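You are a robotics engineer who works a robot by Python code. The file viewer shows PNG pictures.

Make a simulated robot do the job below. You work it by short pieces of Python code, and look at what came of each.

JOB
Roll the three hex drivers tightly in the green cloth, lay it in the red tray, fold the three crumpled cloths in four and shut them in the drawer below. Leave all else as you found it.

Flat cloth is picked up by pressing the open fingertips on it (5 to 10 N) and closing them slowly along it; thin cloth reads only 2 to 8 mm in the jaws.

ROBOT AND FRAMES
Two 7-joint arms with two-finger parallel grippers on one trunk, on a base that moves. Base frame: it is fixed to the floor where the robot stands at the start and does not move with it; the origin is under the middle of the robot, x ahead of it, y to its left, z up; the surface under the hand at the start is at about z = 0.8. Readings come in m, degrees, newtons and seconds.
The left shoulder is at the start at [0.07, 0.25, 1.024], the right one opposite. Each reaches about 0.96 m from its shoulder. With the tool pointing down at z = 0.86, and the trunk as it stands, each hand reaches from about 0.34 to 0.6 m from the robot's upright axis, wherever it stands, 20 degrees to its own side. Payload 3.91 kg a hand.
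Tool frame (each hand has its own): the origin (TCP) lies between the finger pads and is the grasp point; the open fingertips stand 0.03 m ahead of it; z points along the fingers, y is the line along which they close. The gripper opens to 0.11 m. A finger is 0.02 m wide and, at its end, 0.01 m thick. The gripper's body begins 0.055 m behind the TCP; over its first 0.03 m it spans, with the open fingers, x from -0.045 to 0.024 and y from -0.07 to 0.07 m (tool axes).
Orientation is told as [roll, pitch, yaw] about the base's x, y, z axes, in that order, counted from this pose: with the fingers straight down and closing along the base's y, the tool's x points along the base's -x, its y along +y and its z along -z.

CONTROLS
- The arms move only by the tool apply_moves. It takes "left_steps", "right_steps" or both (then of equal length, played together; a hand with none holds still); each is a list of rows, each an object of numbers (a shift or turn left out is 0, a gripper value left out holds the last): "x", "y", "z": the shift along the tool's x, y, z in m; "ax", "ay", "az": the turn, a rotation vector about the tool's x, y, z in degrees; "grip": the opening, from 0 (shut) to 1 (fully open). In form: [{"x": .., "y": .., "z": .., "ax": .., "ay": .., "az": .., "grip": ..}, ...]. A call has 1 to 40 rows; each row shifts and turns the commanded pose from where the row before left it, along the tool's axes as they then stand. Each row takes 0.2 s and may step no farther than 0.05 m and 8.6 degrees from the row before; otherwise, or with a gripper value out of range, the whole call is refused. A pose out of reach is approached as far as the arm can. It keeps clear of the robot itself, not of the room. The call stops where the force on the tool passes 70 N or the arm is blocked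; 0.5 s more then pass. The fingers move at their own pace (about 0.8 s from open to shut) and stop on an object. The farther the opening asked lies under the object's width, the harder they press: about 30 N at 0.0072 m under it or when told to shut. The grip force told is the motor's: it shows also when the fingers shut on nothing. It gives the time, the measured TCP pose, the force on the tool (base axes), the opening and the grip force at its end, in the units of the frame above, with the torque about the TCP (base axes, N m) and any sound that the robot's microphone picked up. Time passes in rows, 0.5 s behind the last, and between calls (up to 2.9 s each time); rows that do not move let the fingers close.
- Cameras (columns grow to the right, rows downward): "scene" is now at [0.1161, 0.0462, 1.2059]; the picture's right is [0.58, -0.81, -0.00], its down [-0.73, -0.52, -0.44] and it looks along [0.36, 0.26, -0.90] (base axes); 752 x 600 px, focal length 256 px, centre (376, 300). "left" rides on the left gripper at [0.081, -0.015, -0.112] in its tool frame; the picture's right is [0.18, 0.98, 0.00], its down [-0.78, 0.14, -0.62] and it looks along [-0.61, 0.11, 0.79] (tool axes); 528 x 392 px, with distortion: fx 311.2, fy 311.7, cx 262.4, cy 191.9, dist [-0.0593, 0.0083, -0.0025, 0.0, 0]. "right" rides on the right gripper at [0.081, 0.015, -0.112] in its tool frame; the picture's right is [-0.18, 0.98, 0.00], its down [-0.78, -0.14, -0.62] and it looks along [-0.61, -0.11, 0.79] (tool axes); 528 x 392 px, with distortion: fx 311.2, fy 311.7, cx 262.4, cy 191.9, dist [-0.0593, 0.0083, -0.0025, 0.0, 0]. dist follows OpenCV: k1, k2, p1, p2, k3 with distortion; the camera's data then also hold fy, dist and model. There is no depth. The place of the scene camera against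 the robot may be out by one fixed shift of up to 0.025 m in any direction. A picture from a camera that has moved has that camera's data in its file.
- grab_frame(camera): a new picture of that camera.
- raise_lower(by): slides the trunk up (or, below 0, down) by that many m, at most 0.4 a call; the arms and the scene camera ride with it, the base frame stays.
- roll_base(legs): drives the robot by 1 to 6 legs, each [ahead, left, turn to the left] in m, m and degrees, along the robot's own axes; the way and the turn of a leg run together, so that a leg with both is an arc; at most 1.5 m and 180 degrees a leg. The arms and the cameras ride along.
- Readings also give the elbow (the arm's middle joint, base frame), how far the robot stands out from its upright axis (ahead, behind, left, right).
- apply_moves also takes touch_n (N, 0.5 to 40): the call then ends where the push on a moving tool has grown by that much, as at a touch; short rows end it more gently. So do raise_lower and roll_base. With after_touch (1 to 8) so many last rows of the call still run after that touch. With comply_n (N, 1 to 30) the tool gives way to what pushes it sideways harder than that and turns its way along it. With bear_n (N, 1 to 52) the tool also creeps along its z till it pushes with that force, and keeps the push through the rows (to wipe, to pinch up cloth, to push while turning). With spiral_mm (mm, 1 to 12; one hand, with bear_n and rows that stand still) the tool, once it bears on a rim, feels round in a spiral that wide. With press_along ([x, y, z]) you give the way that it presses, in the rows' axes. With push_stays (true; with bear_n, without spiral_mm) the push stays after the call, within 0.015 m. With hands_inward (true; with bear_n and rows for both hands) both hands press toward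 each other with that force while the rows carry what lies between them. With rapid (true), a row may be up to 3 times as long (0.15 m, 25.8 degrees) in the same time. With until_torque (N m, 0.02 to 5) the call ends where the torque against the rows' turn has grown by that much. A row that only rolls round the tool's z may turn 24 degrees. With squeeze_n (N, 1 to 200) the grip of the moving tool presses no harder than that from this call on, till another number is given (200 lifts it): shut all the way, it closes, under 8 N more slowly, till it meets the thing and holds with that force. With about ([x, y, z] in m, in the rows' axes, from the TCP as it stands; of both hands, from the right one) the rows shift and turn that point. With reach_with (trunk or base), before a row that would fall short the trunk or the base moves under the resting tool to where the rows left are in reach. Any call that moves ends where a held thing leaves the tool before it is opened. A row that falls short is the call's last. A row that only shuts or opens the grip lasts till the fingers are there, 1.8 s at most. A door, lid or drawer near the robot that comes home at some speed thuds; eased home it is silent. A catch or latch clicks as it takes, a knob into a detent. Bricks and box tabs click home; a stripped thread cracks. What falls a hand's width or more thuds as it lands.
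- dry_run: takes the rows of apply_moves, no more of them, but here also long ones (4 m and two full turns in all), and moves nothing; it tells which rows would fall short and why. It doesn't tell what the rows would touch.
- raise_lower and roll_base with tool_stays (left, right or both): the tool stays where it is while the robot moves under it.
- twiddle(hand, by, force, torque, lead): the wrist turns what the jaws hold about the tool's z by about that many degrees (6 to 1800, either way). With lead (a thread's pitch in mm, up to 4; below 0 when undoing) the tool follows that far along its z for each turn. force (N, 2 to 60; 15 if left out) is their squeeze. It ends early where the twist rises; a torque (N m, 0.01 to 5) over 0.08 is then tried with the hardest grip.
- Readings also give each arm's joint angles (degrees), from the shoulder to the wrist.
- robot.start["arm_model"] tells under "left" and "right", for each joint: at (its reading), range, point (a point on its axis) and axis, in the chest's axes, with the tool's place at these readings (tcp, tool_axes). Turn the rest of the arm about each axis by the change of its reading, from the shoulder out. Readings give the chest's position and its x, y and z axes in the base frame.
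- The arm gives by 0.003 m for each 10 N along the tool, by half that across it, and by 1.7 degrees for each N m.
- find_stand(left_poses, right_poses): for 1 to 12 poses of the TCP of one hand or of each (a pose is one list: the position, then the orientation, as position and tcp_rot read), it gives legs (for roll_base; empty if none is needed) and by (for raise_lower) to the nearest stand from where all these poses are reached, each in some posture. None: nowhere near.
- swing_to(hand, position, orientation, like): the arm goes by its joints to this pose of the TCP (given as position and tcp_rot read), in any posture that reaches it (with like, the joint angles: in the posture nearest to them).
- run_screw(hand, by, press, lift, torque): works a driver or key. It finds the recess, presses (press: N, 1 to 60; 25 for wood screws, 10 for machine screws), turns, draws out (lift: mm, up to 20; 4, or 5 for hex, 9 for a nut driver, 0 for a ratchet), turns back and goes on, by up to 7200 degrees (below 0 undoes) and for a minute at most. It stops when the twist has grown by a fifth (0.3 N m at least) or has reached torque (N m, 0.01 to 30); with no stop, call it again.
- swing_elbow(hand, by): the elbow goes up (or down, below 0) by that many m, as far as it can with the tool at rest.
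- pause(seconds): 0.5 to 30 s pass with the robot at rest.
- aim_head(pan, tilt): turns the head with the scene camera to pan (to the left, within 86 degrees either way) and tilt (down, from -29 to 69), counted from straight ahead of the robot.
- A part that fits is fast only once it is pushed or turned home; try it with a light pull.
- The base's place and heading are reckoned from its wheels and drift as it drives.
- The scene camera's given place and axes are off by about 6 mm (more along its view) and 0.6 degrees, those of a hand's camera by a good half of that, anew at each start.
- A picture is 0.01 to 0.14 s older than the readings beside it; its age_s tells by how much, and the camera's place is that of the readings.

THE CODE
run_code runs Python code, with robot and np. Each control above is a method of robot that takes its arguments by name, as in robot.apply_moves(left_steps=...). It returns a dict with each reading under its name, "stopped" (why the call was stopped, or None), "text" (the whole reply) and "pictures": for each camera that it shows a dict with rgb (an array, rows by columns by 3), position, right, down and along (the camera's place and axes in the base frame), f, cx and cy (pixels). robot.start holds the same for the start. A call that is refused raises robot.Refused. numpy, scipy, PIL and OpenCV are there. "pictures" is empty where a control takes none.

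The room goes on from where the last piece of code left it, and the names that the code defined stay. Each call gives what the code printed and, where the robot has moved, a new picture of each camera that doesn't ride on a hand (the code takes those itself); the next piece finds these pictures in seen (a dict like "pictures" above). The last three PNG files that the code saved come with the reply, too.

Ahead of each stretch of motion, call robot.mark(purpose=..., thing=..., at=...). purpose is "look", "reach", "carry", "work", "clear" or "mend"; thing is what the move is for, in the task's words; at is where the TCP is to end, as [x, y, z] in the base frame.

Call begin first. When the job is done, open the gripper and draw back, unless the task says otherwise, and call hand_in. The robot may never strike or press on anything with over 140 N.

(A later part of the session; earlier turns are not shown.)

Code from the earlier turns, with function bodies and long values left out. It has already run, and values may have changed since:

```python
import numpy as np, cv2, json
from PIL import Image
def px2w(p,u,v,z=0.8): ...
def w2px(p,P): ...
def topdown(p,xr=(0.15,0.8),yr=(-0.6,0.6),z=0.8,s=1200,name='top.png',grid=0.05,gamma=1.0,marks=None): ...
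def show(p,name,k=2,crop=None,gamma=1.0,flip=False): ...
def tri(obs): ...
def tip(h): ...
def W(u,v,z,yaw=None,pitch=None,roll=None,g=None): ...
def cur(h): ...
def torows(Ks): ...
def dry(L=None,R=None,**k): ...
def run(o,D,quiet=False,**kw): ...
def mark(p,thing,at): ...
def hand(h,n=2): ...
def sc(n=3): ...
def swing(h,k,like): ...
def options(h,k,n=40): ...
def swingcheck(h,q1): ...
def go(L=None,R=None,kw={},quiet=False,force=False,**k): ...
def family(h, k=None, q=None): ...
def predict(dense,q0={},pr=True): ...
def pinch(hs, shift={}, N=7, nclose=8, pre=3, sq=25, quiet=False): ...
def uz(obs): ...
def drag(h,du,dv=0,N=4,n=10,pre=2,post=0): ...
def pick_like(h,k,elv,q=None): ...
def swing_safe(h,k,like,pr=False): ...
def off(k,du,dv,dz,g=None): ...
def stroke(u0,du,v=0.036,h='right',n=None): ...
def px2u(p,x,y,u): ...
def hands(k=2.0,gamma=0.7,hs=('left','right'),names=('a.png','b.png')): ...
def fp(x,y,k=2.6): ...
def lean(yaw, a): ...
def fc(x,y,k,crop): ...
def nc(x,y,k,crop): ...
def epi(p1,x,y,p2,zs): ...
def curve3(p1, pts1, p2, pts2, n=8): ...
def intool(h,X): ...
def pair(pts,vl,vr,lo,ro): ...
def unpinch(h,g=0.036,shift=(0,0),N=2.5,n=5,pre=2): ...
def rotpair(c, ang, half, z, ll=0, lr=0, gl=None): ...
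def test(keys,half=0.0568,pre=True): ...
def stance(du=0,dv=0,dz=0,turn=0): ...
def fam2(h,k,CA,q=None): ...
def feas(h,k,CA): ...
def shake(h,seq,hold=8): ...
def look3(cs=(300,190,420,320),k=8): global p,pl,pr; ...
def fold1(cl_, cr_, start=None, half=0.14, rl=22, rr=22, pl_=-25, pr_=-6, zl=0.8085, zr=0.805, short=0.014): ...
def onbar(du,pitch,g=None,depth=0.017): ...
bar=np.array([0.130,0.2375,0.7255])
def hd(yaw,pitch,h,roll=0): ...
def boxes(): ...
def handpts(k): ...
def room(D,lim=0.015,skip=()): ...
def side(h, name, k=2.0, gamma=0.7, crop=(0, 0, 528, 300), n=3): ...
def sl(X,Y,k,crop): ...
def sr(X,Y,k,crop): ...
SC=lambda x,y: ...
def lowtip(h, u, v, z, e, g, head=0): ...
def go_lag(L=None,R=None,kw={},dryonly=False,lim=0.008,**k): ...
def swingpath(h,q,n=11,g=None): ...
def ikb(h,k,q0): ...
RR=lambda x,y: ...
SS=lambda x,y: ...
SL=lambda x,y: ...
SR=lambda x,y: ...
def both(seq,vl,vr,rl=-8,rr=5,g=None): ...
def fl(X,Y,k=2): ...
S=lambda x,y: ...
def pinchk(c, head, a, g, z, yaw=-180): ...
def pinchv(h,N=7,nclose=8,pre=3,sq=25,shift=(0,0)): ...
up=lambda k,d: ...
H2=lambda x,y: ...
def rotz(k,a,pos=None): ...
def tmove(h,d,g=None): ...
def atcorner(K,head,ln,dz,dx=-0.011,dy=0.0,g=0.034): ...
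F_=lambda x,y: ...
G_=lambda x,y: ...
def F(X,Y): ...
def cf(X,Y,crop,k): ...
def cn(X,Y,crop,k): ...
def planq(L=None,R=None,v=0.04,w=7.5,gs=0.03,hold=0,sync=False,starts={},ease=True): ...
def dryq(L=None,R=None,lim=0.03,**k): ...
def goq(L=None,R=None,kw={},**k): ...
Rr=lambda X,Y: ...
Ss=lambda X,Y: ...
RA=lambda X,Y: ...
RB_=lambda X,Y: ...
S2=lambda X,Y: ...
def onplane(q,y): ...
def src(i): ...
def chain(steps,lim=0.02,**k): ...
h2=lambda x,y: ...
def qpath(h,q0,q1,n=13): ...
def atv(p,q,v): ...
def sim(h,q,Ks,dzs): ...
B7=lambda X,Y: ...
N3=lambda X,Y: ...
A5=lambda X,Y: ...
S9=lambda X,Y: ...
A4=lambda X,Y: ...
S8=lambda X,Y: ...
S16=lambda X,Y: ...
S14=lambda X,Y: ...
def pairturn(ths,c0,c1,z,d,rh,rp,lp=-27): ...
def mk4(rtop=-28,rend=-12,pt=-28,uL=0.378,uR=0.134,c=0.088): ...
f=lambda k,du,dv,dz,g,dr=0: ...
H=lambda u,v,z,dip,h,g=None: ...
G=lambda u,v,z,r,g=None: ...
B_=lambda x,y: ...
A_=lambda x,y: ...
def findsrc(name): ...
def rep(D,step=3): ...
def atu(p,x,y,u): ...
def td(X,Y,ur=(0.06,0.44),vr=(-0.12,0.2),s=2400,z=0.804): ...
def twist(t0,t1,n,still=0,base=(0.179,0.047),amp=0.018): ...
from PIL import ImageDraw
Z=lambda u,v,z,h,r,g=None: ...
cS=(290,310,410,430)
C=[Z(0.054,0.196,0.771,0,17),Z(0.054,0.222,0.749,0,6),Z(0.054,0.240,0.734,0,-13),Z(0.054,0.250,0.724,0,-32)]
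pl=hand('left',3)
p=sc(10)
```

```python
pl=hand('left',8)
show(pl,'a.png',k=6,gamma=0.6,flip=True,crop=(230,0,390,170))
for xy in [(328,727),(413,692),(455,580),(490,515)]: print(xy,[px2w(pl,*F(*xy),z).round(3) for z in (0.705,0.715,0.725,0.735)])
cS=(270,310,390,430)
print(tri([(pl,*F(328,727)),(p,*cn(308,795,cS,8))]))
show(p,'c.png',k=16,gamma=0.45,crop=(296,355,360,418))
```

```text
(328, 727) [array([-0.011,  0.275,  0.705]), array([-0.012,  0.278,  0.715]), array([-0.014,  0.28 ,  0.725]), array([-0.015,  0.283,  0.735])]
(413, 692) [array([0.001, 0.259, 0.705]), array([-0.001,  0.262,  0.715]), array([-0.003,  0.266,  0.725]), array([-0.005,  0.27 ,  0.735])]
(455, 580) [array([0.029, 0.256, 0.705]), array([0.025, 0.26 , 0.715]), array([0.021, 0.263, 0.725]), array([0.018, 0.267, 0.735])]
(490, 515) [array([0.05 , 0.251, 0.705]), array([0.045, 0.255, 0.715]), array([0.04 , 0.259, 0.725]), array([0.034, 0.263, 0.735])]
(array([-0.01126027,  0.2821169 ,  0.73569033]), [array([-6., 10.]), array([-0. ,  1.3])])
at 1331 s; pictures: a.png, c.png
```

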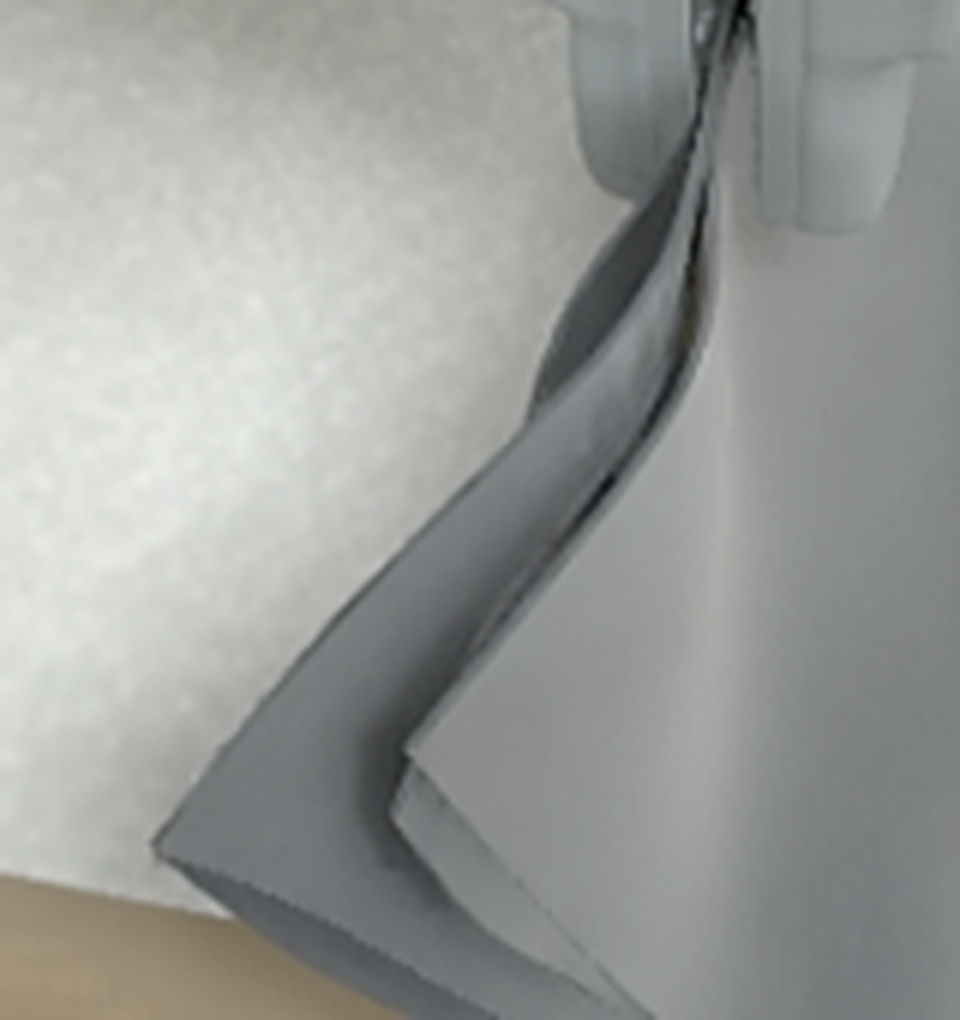

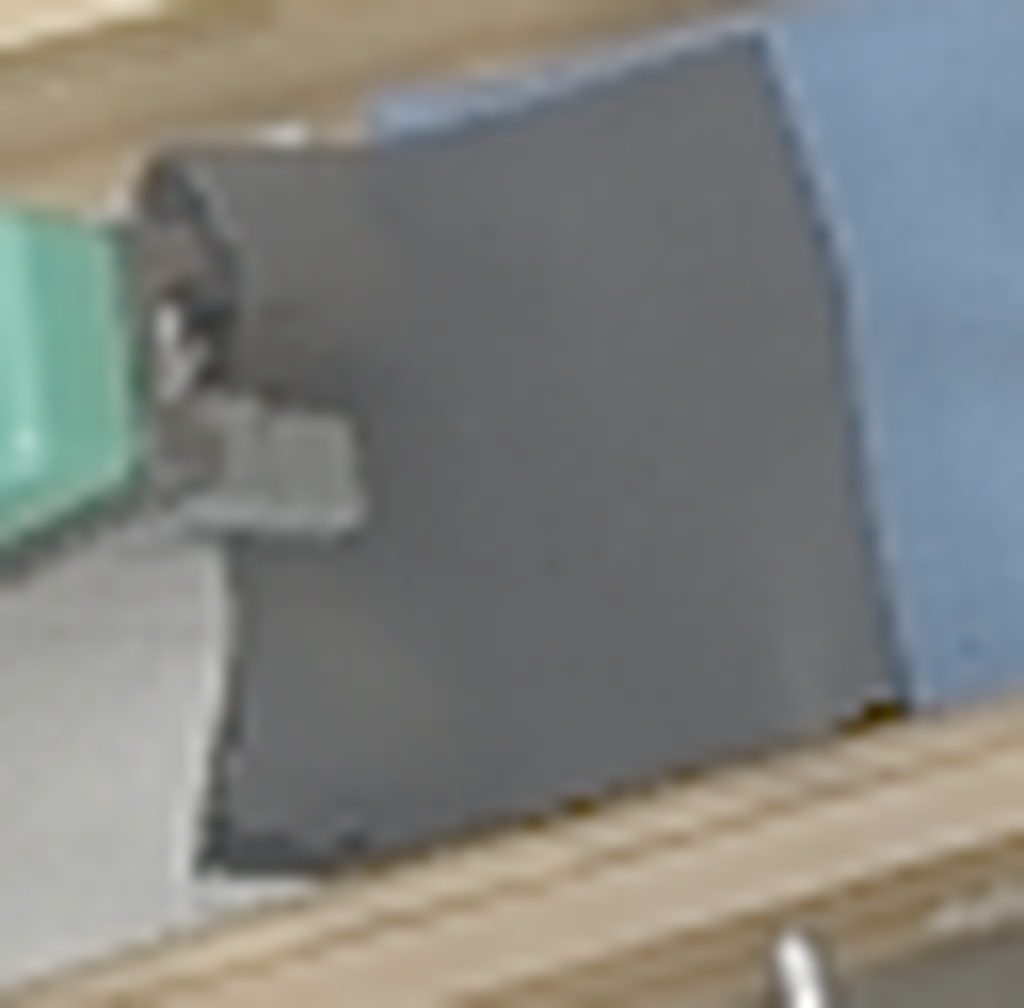

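```python
Cw=[Z(0.0535,0.251,0.726,0,-32,0.013),Z(0.0535,0.262,0.731,0,-32,0.021),Z(0.0535,0.282,0.737,0,-31,0.025),Z(0.052,0.289,0.777,0,-24,0.03),Z(0.04,0.275,0.855,0,-12,0.03)]
o,D=dryq(Cw,None,v=0.014,gs=0.005,w=5,lim=0.03)
mark('clear','black cloth',[0.04,0.275,0.855])
goq(Cw,None,v=0.016,gs=0.005,w=5,hold=1)
pl=hand('left',4); p=sc(8)
show(pl,'a.png',k=2,gamma=0.6,flip=True); show(p,'b.png',k=8,gamma=0.6,crop=(250,320,390,440)); topdown(pl,(-0.06,0.2),(0.02,0.46),0.705,2400,'c.png',0.02,0.6)
```

```text
17 rows: every row is in reach
 model left err 0.0002 elbow v 0.64 0.67 zmin 1.1 j6 71 end [-0.09  0.66  1.13] [ 12.  51. -58. 122.  40. -71.  70.]
  shelf distance 0.517
  left {'fingers/drawer floor': (0.0278, 3)}
t=1334.6 stop=None base=[-0.2985, 0.1901, -18.6] chest z=1.3864
 left: P[0.04   0.282  0.8845] tip[0.0401 0.2755 0.8552] rpy[-12.4  -0.2   0. ] F[ 0.3  0.  -0.1] op=0.03 gf=0.1 el[-0.09  0.66  1.13] q[ 11  52 -57 123  40 -71  70]
 right: P[ 0.3069 -0.1038  0.9547] tip[ 0.3194 -0.108   0.9278] rpy[-25.1   7.4  86.7] F[ 1.  -0.7 -0.4] op=0.0495 gf=0.1 el[-0.11 -0.21  1.05] q[ 28  10 -33  87   7 -85 -67]
  | left joints allow a turn about the tool's z of: [290.0, -160.0]
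  | stops so far: 1
at 1335 s; pictures: scene, a.png, b.png, c.png
```

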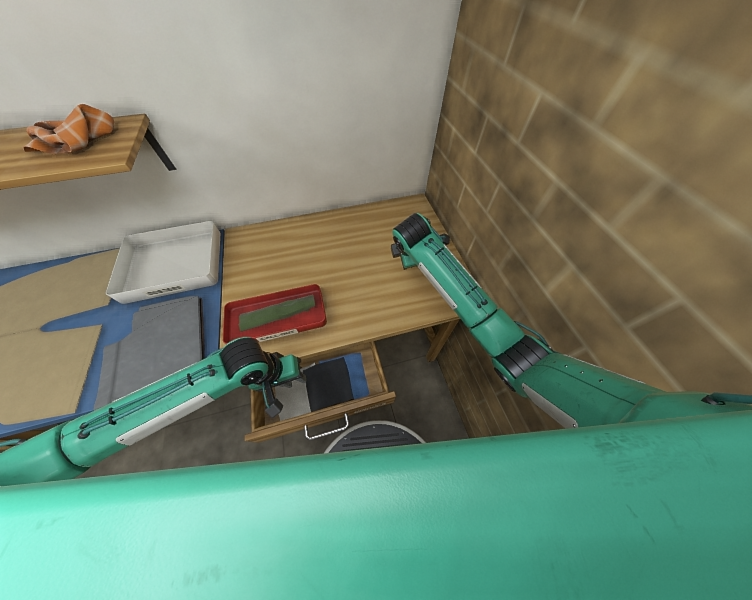

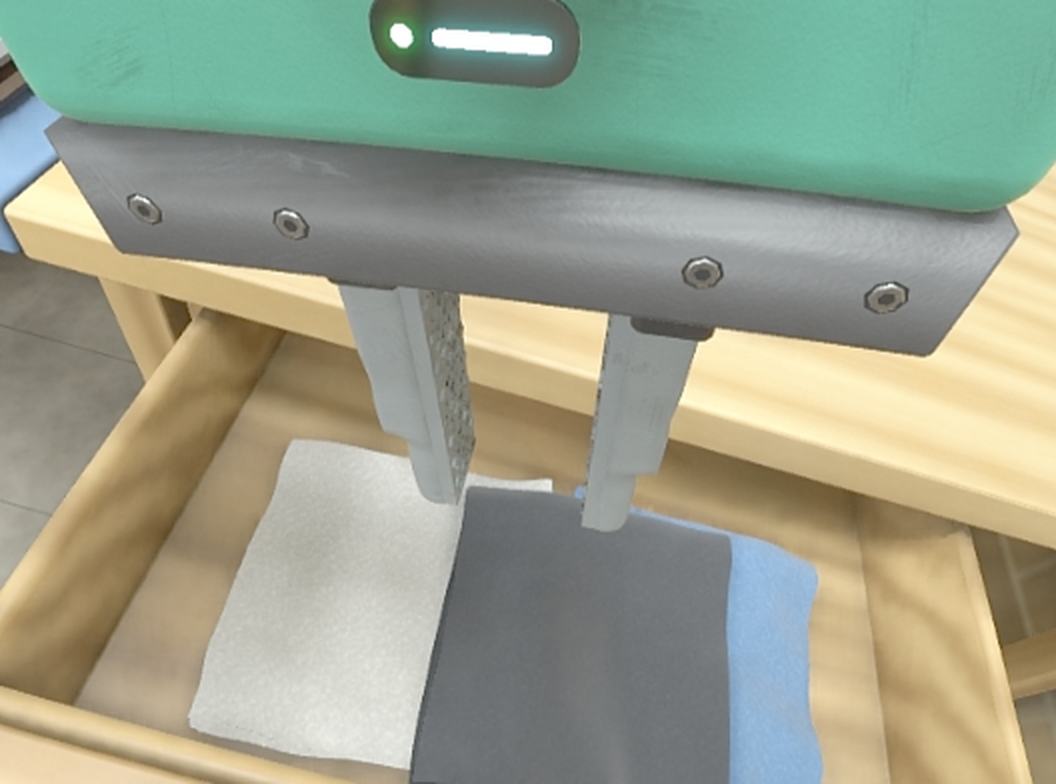

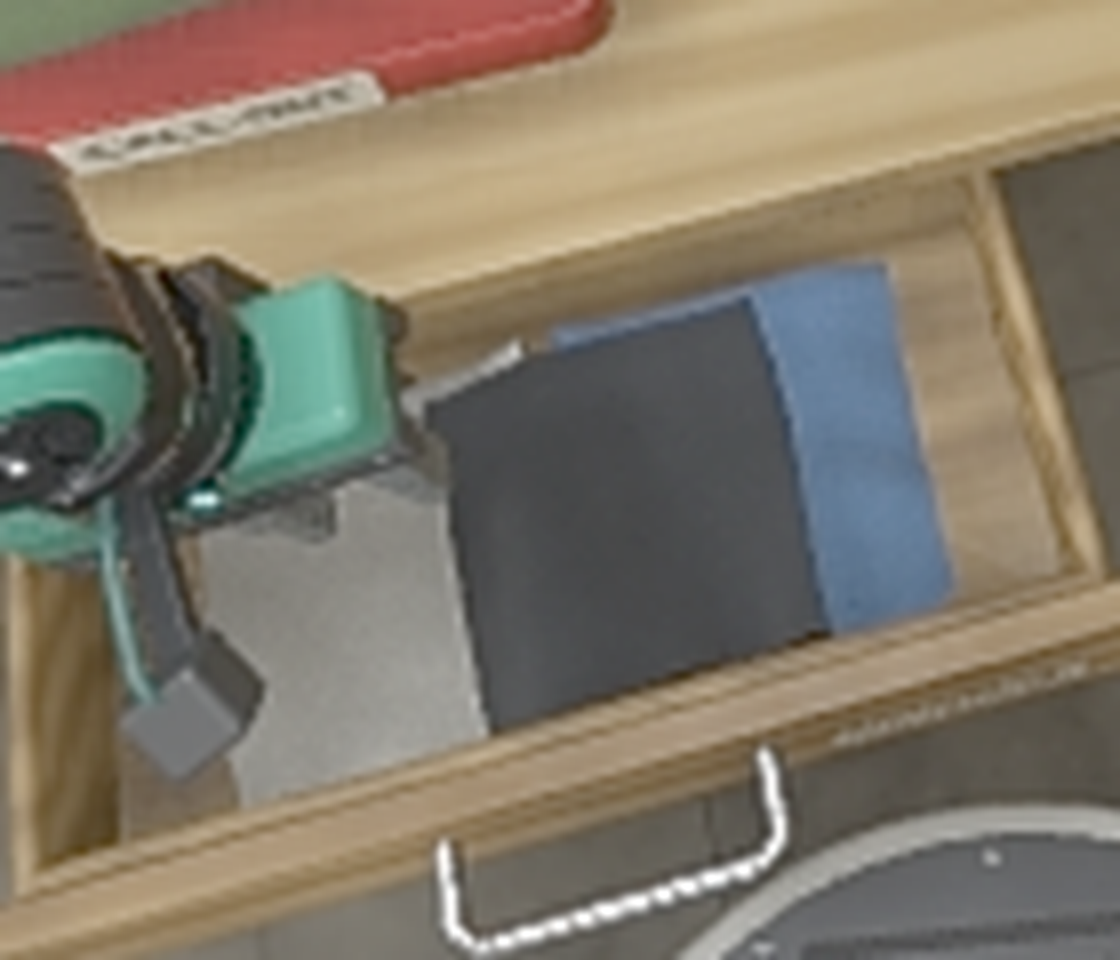

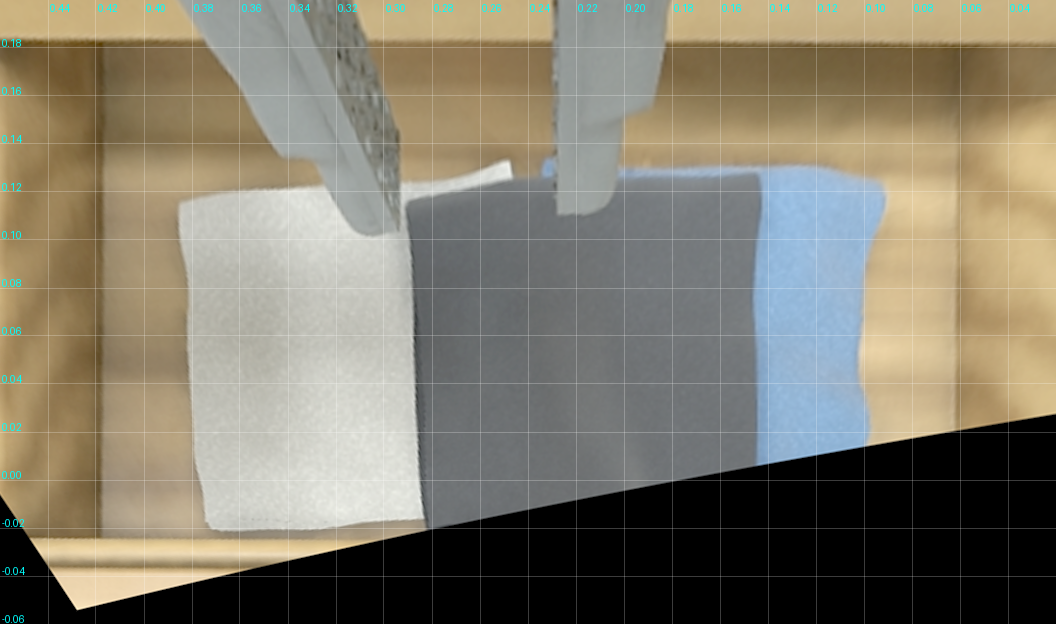

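```python
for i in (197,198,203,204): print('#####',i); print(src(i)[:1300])
print(bar)
cS=(250,320,390,440)
for xy in [(478,948),(620,908),(765,866)]: print([px2w(p,*cn(*xy,cS,8),z).round(4) for z in (0.7255,)])
print('front top',[px2w(p,*cn(*xy,cS,8),0.773).round(4) for xy in [(445,810),(765,718)]])
for k in ([onbar(-0.224,-41,0.03)],):
    print(np.round(k,3))
```

```text
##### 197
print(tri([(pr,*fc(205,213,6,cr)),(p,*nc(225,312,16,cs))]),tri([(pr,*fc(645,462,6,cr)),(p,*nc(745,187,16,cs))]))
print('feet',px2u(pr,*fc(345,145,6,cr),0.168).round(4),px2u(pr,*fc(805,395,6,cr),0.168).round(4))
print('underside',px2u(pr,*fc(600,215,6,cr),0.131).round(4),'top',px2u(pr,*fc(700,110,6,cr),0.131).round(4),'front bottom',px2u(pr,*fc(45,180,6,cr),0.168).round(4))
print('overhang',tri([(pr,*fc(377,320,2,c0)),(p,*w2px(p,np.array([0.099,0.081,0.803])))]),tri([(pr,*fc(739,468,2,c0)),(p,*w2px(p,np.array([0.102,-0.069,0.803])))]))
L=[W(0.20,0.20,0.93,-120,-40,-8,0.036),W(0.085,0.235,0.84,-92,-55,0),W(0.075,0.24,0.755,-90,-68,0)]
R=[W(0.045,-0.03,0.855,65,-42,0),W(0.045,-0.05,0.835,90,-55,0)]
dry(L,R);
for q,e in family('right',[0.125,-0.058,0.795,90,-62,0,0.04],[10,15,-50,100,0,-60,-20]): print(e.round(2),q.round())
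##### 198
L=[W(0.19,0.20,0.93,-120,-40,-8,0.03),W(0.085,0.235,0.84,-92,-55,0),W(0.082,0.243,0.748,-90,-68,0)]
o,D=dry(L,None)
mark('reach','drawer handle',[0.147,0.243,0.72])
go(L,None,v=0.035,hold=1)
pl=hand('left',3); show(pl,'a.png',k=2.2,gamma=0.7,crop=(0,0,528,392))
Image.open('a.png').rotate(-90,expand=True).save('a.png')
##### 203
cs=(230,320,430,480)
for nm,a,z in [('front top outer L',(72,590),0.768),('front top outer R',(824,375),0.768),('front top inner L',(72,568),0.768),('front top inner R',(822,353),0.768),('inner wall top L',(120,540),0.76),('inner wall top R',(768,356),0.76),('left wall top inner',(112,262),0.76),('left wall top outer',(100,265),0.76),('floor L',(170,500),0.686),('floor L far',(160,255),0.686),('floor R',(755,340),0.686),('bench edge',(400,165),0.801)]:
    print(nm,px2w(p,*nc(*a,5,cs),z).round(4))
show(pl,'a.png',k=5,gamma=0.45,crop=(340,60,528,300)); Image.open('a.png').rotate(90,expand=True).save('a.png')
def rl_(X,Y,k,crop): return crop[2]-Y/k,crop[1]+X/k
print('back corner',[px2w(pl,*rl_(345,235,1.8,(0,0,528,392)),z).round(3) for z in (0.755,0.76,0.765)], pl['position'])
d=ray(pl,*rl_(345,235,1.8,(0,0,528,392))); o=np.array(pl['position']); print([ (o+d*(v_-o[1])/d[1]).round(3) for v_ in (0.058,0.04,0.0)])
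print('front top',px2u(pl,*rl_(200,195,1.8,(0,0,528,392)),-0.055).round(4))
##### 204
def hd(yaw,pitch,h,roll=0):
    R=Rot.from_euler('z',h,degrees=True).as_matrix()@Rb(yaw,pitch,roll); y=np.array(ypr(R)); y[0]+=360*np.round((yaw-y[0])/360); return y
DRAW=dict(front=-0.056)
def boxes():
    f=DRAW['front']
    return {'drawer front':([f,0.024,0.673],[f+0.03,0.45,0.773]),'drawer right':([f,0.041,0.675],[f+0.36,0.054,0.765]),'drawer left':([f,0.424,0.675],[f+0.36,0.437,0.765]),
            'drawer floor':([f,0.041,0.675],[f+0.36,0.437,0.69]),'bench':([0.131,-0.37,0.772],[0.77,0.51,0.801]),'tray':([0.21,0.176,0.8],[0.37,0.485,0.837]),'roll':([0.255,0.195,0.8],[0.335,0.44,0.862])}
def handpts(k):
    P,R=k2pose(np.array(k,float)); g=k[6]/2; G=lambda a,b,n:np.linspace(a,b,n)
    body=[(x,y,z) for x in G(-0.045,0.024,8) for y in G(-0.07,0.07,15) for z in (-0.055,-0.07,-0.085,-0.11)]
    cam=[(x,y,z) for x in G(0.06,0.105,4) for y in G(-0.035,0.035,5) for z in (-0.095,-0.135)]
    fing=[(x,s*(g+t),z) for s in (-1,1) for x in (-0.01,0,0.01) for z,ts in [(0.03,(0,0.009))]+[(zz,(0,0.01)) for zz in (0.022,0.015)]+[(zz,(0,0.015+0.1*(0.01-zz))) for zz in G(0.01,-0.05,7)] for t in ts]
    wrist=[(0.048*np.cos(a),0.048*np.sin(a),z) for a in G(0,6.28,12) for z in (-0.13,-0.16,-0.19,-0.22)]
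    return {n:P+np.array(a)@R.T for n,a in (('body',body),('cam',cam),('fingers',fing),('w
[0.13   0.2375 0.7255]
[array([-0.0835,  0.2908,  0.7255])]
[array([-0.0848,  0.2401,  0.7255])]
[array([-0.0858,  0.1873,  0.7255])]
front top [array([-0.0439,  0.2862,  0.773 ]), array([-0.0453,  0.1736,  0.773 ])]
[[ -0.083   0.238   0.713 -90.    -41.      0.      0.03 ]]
at 1335 s; pictures: none, as the robot has not moved
```

```python
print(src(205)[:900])
pre=onbar(-0.224,-41,0.032,depth=-0.035)
L=[W(-0.025,0.27,0.862,-42,-14,-7,0.03),W(-0.095,0.25,0.825,-78,-32,-2,0.032),pre]
o,D=dryq(L,None,v=0.03,lim=0.03)
chain([('go',L,None),('on',[onbar(-0.224,-41,0.03)],None),('push',[onbar(-0.17,-49),onbar(-0.08,-63),onbar(-0.04,-68),onbar(0,-69)],None)],lim=0.02,v=0.02)
```

```text
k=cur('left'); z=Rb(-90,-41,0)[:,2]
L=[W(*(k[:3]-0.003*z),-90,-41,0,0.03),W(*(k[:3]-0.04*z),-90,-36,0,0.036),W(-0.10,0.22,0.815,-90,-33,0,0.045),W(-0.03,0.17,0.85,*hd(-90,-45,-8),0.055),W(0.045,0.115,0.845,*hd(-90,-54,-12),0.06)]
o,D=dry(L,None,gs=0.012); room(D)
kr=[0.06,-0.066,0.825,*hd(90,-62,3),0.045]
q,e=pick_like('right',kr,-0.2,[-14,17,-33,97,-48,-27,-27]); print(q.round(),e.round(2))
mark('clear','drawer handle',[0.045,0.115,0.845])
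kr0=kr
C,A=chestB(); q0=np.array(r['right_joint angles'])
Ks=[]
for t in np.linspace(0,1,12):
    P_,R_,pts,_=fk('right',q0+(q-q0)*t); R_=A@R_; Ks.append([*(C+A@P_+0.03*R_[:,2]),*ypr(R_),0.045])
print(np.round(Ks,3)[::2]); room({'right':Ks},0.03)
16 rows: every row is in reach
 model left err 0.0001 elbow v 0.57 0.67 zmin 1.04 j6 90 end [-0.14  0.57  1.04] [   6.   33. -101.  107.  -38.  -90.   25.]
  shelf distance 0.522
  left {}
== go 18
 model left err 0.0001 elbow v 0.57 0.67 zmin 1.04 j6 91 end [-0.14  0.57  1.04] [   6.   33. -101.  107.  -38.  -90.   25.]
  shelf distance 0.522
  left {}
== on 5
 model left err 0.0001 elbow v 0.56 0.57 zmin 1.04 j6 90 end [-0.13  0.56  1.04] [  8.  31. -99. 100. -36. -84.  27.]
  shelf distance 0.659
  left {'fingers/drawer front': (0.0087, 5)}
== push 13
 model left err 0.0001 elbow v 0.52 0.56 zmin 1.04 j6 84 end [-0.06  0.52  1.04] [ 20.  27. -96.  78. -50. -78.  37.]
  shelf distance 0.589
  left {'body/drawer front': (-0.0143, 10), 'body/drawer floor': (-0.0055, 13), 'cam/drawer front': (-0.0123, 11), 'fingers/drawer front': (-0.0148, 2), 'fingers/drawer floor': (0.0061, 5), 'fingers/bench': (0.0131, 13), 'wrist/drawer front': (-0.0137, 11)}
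at 1335 s; pictures: scene
```

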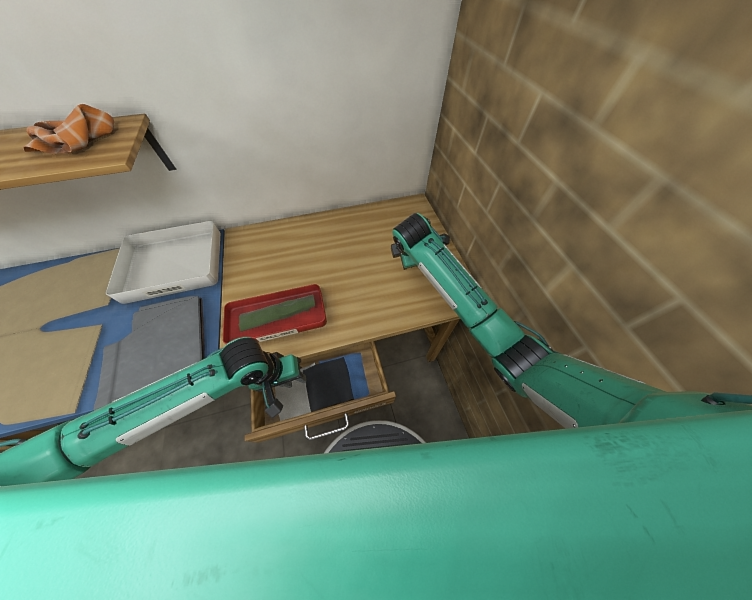

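```python
mark('reach','drawer handle',[-0.083,0.238,0.713])
goq(L,None,v=0.03,hold=1)
pl=hand('left',4); p=sc(4)
show(pl,'a.png',k=2,gamma=0.7); I=Image.open('a.png'); d=ImageDraw.Draw(I)
for v in (0.19,0.2375,0.285):
    q=(w2px(pl,np.array([0.130-0.224,v,0.7255]))+0.5)*2; d.ellipse([q[0]-4,q[1]-4,q[0]+4,q[1]+4],outline='red',width=2)
I.rotate(90,expand=True).save('a.png')
show(p,'b.png',k=6,gamma=0.7,crop=(230,320,410,470))
```

```text
t=1338.7 stop=None base=[-0.2985, 0.1901, -18.6] chest z=1.3864
 left: P[-0.1369  0.2381  0.7746] tip[-0.1173  0.2383  0.7519] rpy[ 40.8   0.2 -89.8] F[ 0.6 -0.3 -0.1] op=0.03 gf=0.1 el[-0.14  0.57  1.04] q[   6   32 -102  107  -38  -91   26]
 right: P[ 0.3068 -0.1042  0.9546] tip[ 0.3193 -0.1084  0.9277] rpy[-25.1   7.3  86.7] F[ 1.  -0.5 -0.4] op=0.0495 gf=0.0 el[-0.11 -0.21  1.05] q[ 29  10 -33  87   7 -85 -67]
  | left joints allow a turn about the tool's z of: [230.0, -200.0]
  | stops so far: 1
at 1339 s; pictures: scene, a.png, b.png
```

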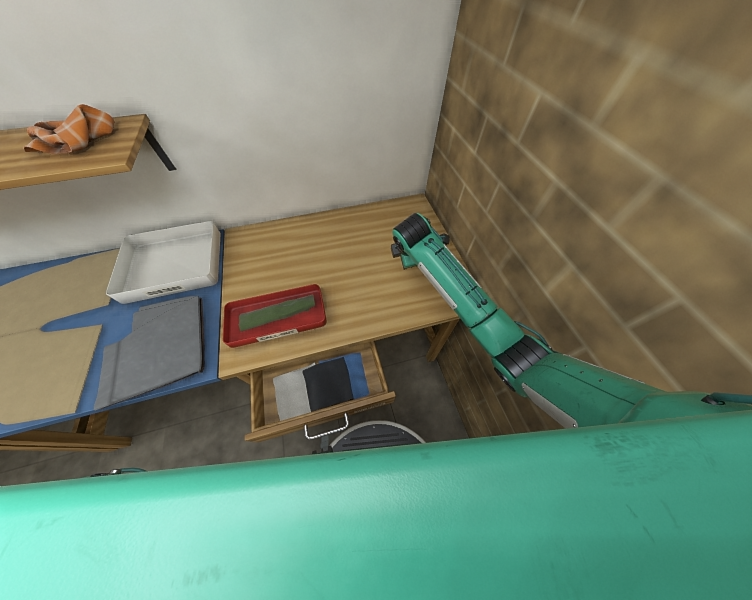

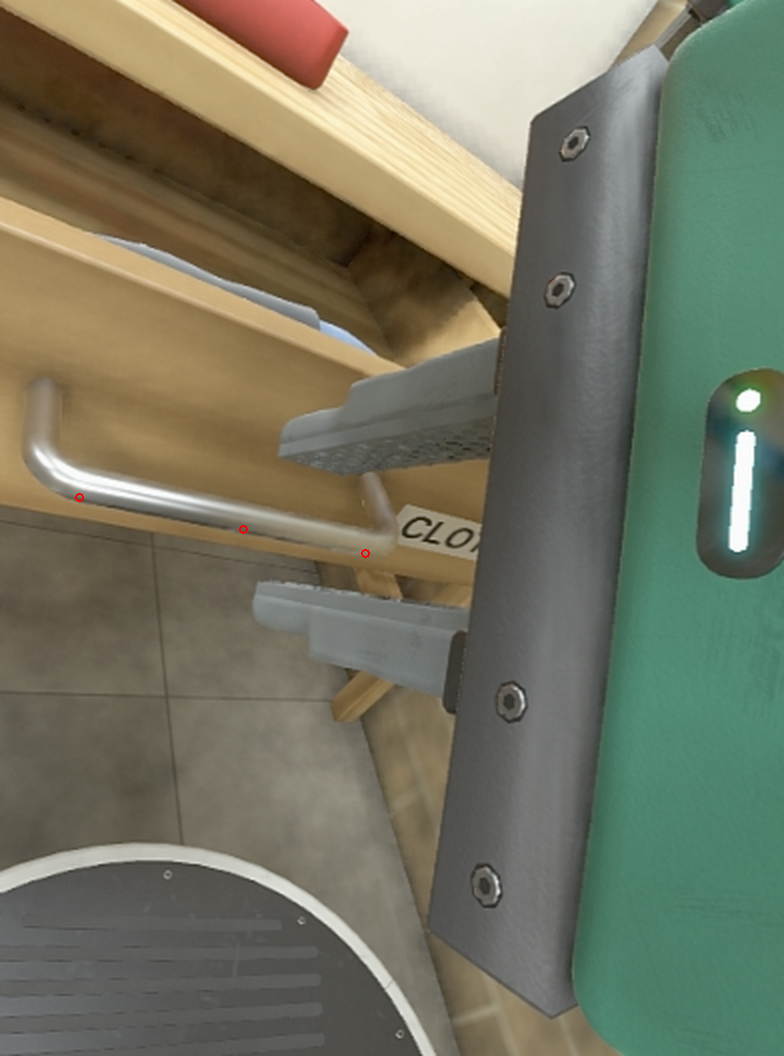

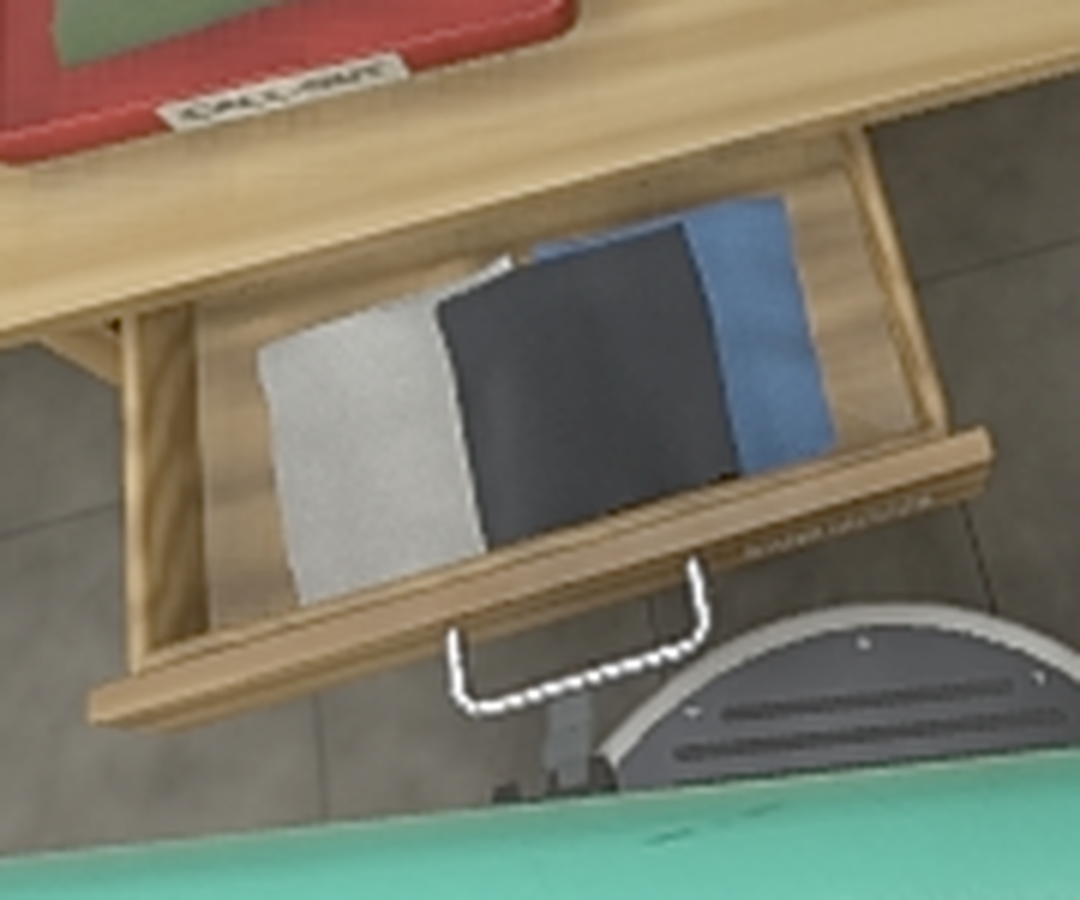

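```python
bar=np.array([0.130,0.2375,0.7262])
mark('reach','drawer handle',[-0.079,0.238,0.715])
go([onbar(-0.219,-41,0.03,depth=0.015)],None,v=0.02,quiet=True)
k=cur('left'); k1=k.copy(); k1[6]=0.0
D={'left':np.array([k,k1,k1])}; run({'left_steps':torows(D['left'])},D,squeeze_n=200)
L=[onbar(-0.17,-49,0,0.015),onbar(-0.08,-63,0,0.015),onbar(-0.04,-68,0,0.015),onbar(-0.025,-68.5,0,0.015)]
o,D=dry(L,None,v=0.013)
mark('work','drawer: shut it',[0.144,0.2375,0.72])
go(L,None,v=0.013,hold=1)
pl=hand('left',3); p=sc(4)
show(pl,'a.png',k=2,gamma=0.7); Image.open('a.png').rotate(90,expand=True).save('a.png'); show(p,'b.png',k=6,gamma=0.7,crop=(230,300,410,450))
```

```text
t=1340.8 stop=None base=[-0.2985, 0.1901, -18.6] chest z=1.3864
 left: P[-0.0993  0.237   0.7367] tip[-0.0796  0.237   0.7141] rpy[ 41.2  -0.2 -89.6] F[-0.9  0.3 -0.2] op=0.0099 gf=29.5 el[-0.13  0.56  1.04] q[   8   31 -100  100  -36  -84   28]
 right: P[ 0.3068 -0.1042  0.9546] tip[ 0.3193 -0.1084  0.9277] rpy[-25.1   7.4  86.7] F[ 1.  -0.7 -0.6] op=0.0495 gf=0.0 el[-0.11 -0.21  1.05] q[ 29  10 -33  87   7 -85 -67]
  | left joints allow a turn about the tool's z of: [230.0, -200.0]
  | stops so far: 1
17 rows: every row is in reach
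 model left err 0.0002 elbow v 0.52 0.56 zmin 1.04 j6 84 end [-0.07  0.52  1.04] [ 19.  27. -97.  80. -50. -81.  37.]
  shelf distance 0.598
t=1344.5 stop=None base=[-0.2985, 0.1901, -18.6] chest z=1.3867
 left: P[0.0862 0.2369 0.73  ] tip[0.1139 0.2368 0.7185] rpy[ 67.4  -0.3 -90.2] F[-8.8  1.5 -0.2] op=0.0099 gf=29.3 el[-0.07  0.52  1.04] q[ 18  28 -97  81 -50 -81  36]
 right: P[ 0.3067 -0.1041  0.9547] tip[ 0.3192 -0.1083  0.9278] rpy[-25.1   7.4  86.7] F[ 0.9 -0.7 -0.3] op=0.0495 gf=0.1 el[-0.11 -0.21  1.05] q[ 28  10 -33  87   7 -85 -67]
  | left joints allow a turn about the tool's z of: [230.0, -140.0]
  | stops so far: 1
at 1345 s; pictures: scene, a.png, b.png
```

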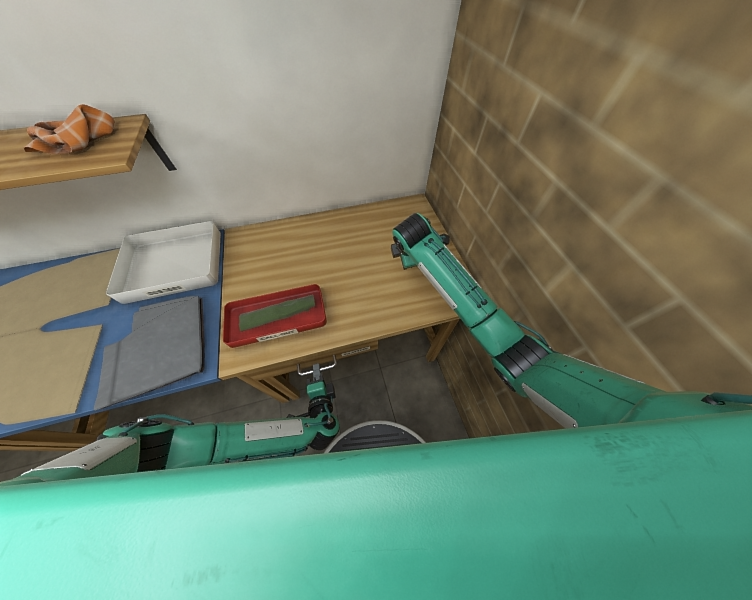

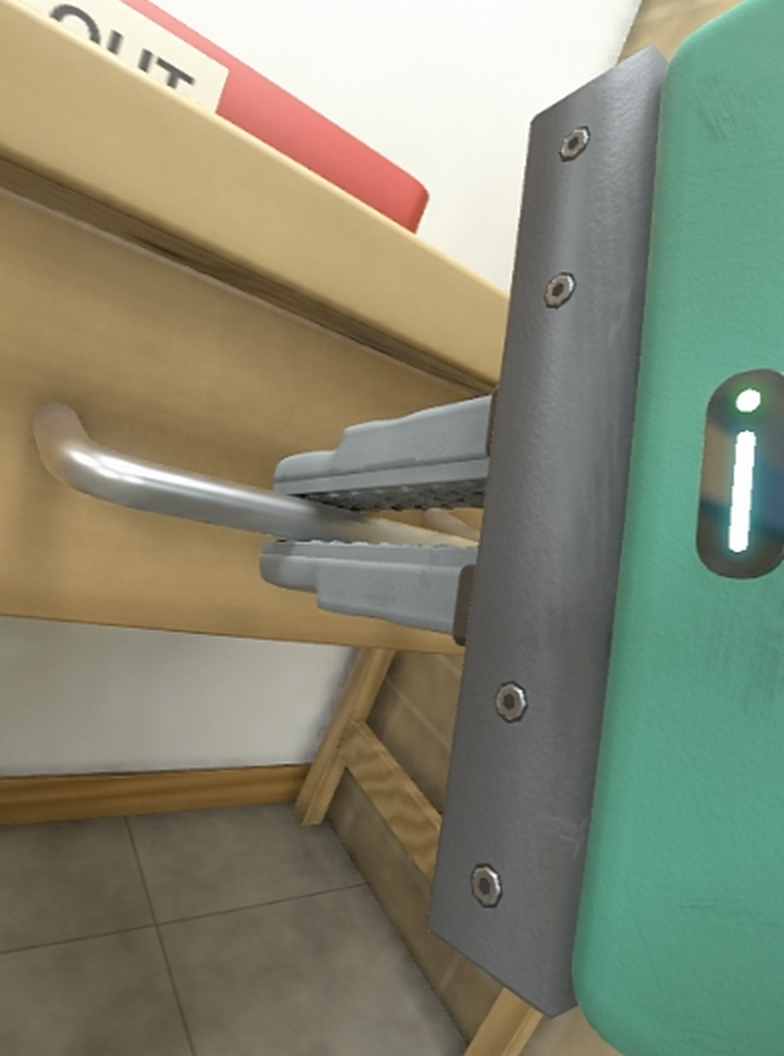

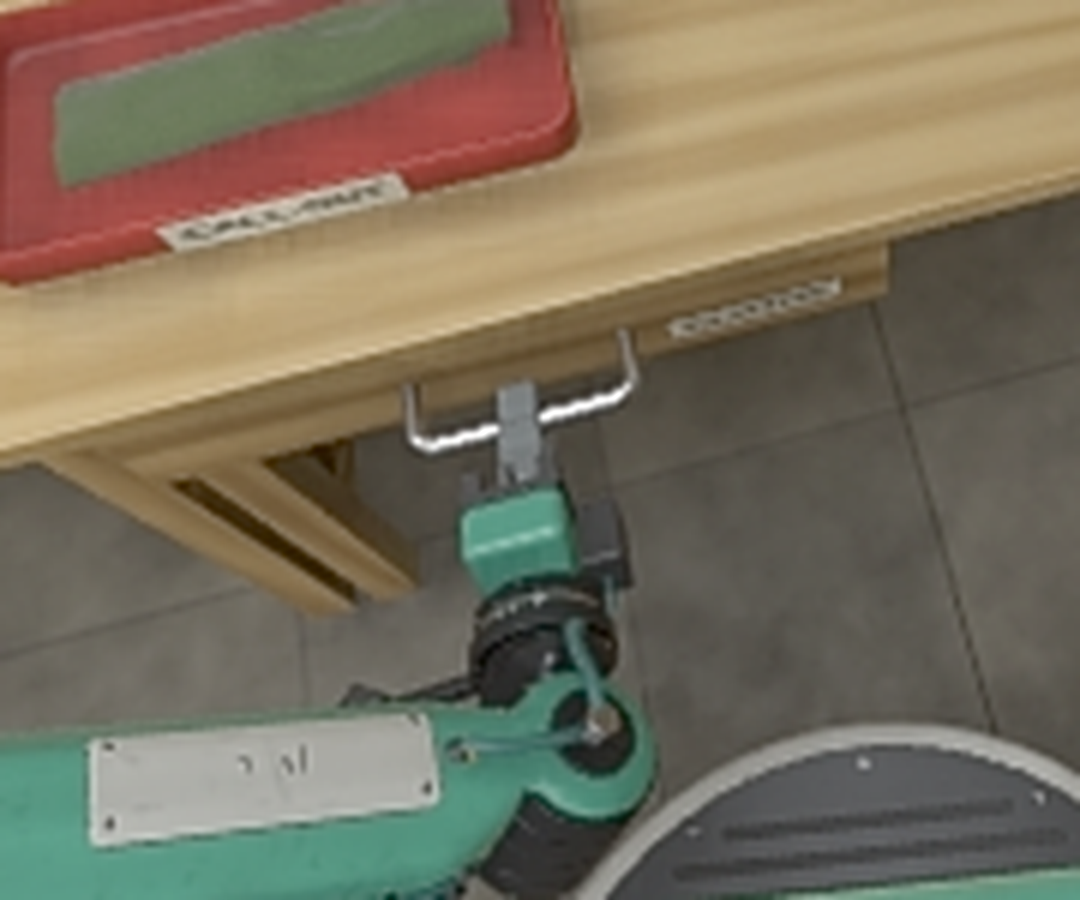

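```python
k=cur('left'); Ks=[k.copy()]
for i in range(1,17):
    a=k.copy(); a[0]+=0.003*i; Ks.append(a)
D={'left':np.array(Ks)}; o={'left_steps':torows(D['left'])}
mark('work','drawer: shut it',[0.146,0.2375,0.72])
x=run(o,D,touch_n=10); print(x['text'][:900])
pl=hand('left',3); p=sc(4)
show(pl,'a.png',k=2,gamma=0.7); Image.open('a.png').rotate(90,expand=True).save('a.png'); show(p,'b.png',k=6,gamma=0.7,crop=(230,300,410,450))
```

```text
t=1347.9 stop=stopped in row 14 (left hand): the force on the tool changed by as much as was asked; the commanded pose now lies on the row's line, as far along as the tool got base=[-0.2982, 0.19, -18.6] chest z=1.3871
 left: P[0.1194 0.2371 0.7299] tip[0.147  0.2368 0.7181] rpy[ 66.9  -0.5 -90.3] F[-2.5  0.4  0.1] op=0.0099 gf=30.4 el[-0.06  0.52  1.05] q[ 21  28 -96  80 -48 -77  36]
 right: P[ 0.3072 -0.1044  0.9545] tip[ 0.3197 -0.1086  0.9276] rpy[-25.1   7.3  86.7] F[ 0.8 -0.7 -0.6] op=0.0495 gf=0.0 el[-0.11 -0.21  1.05] q[ 28  10 -33  87   7 -85 -67]
  | left joints allow a turn about the tool's z of: [230.0, -150.0]
  | heard: thud
  | stops so far: 1
  | stopped in row 14 (left hand): the force on the tool changed by as much as was asked; the commanded pose now lies on the row's line, as far along as the tool got
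clock: 1347.9
left_position: [0.152, 0.2176, 0.7299]
left_tcp_rot: [66.9, -0.5, -98.5]
left_contact_force: [-2.4, 0.7, 0.1]
left_moment: [-0.07, 0.16, 0.05]
left_opening: 0.0099
left_grasp_force: 30.4
left_joint angles: [20.6, 27.7, -96.2, 79.6, -48.2, -77.3, 36.4]
left_elbow: [0.019, 0.523, 1.0469]
right_position: [0.2892, -0.1472, 0.9545]
right_tcp_rot: [-25.1, 7.3, 78.5]
right_contact_force: [0.7, -0.8, -0.6]
right_moment: [0.08, 0.06, 0.01]
right_opening: 0.0495
right_grasp_force: 0.0
right_joint angles: [28.5, 10.3, -33.3, 86.7, 7.0, -85.2, -67.0]
right_elbow: [-0.14, -0.1929, 1.0482]
left joints allow a turn about the tool's z of: [230.0, -150.0]
trunk travel left (down, up): [-0.822, 0.118]
robot x, y, heading: [-0.2982, 0.19, -18.6]
stands out: [0.71, 0.29, 0.5, 0.39]
chest position: [-0.2966, 0.1882, 1.3871]
chest axes: [[0.9478, -0.3188, -0.0028], [0.3188, 0.9478, -0.0004], [0.
at 1348 s; pictures: scene, a.png, b.png
```

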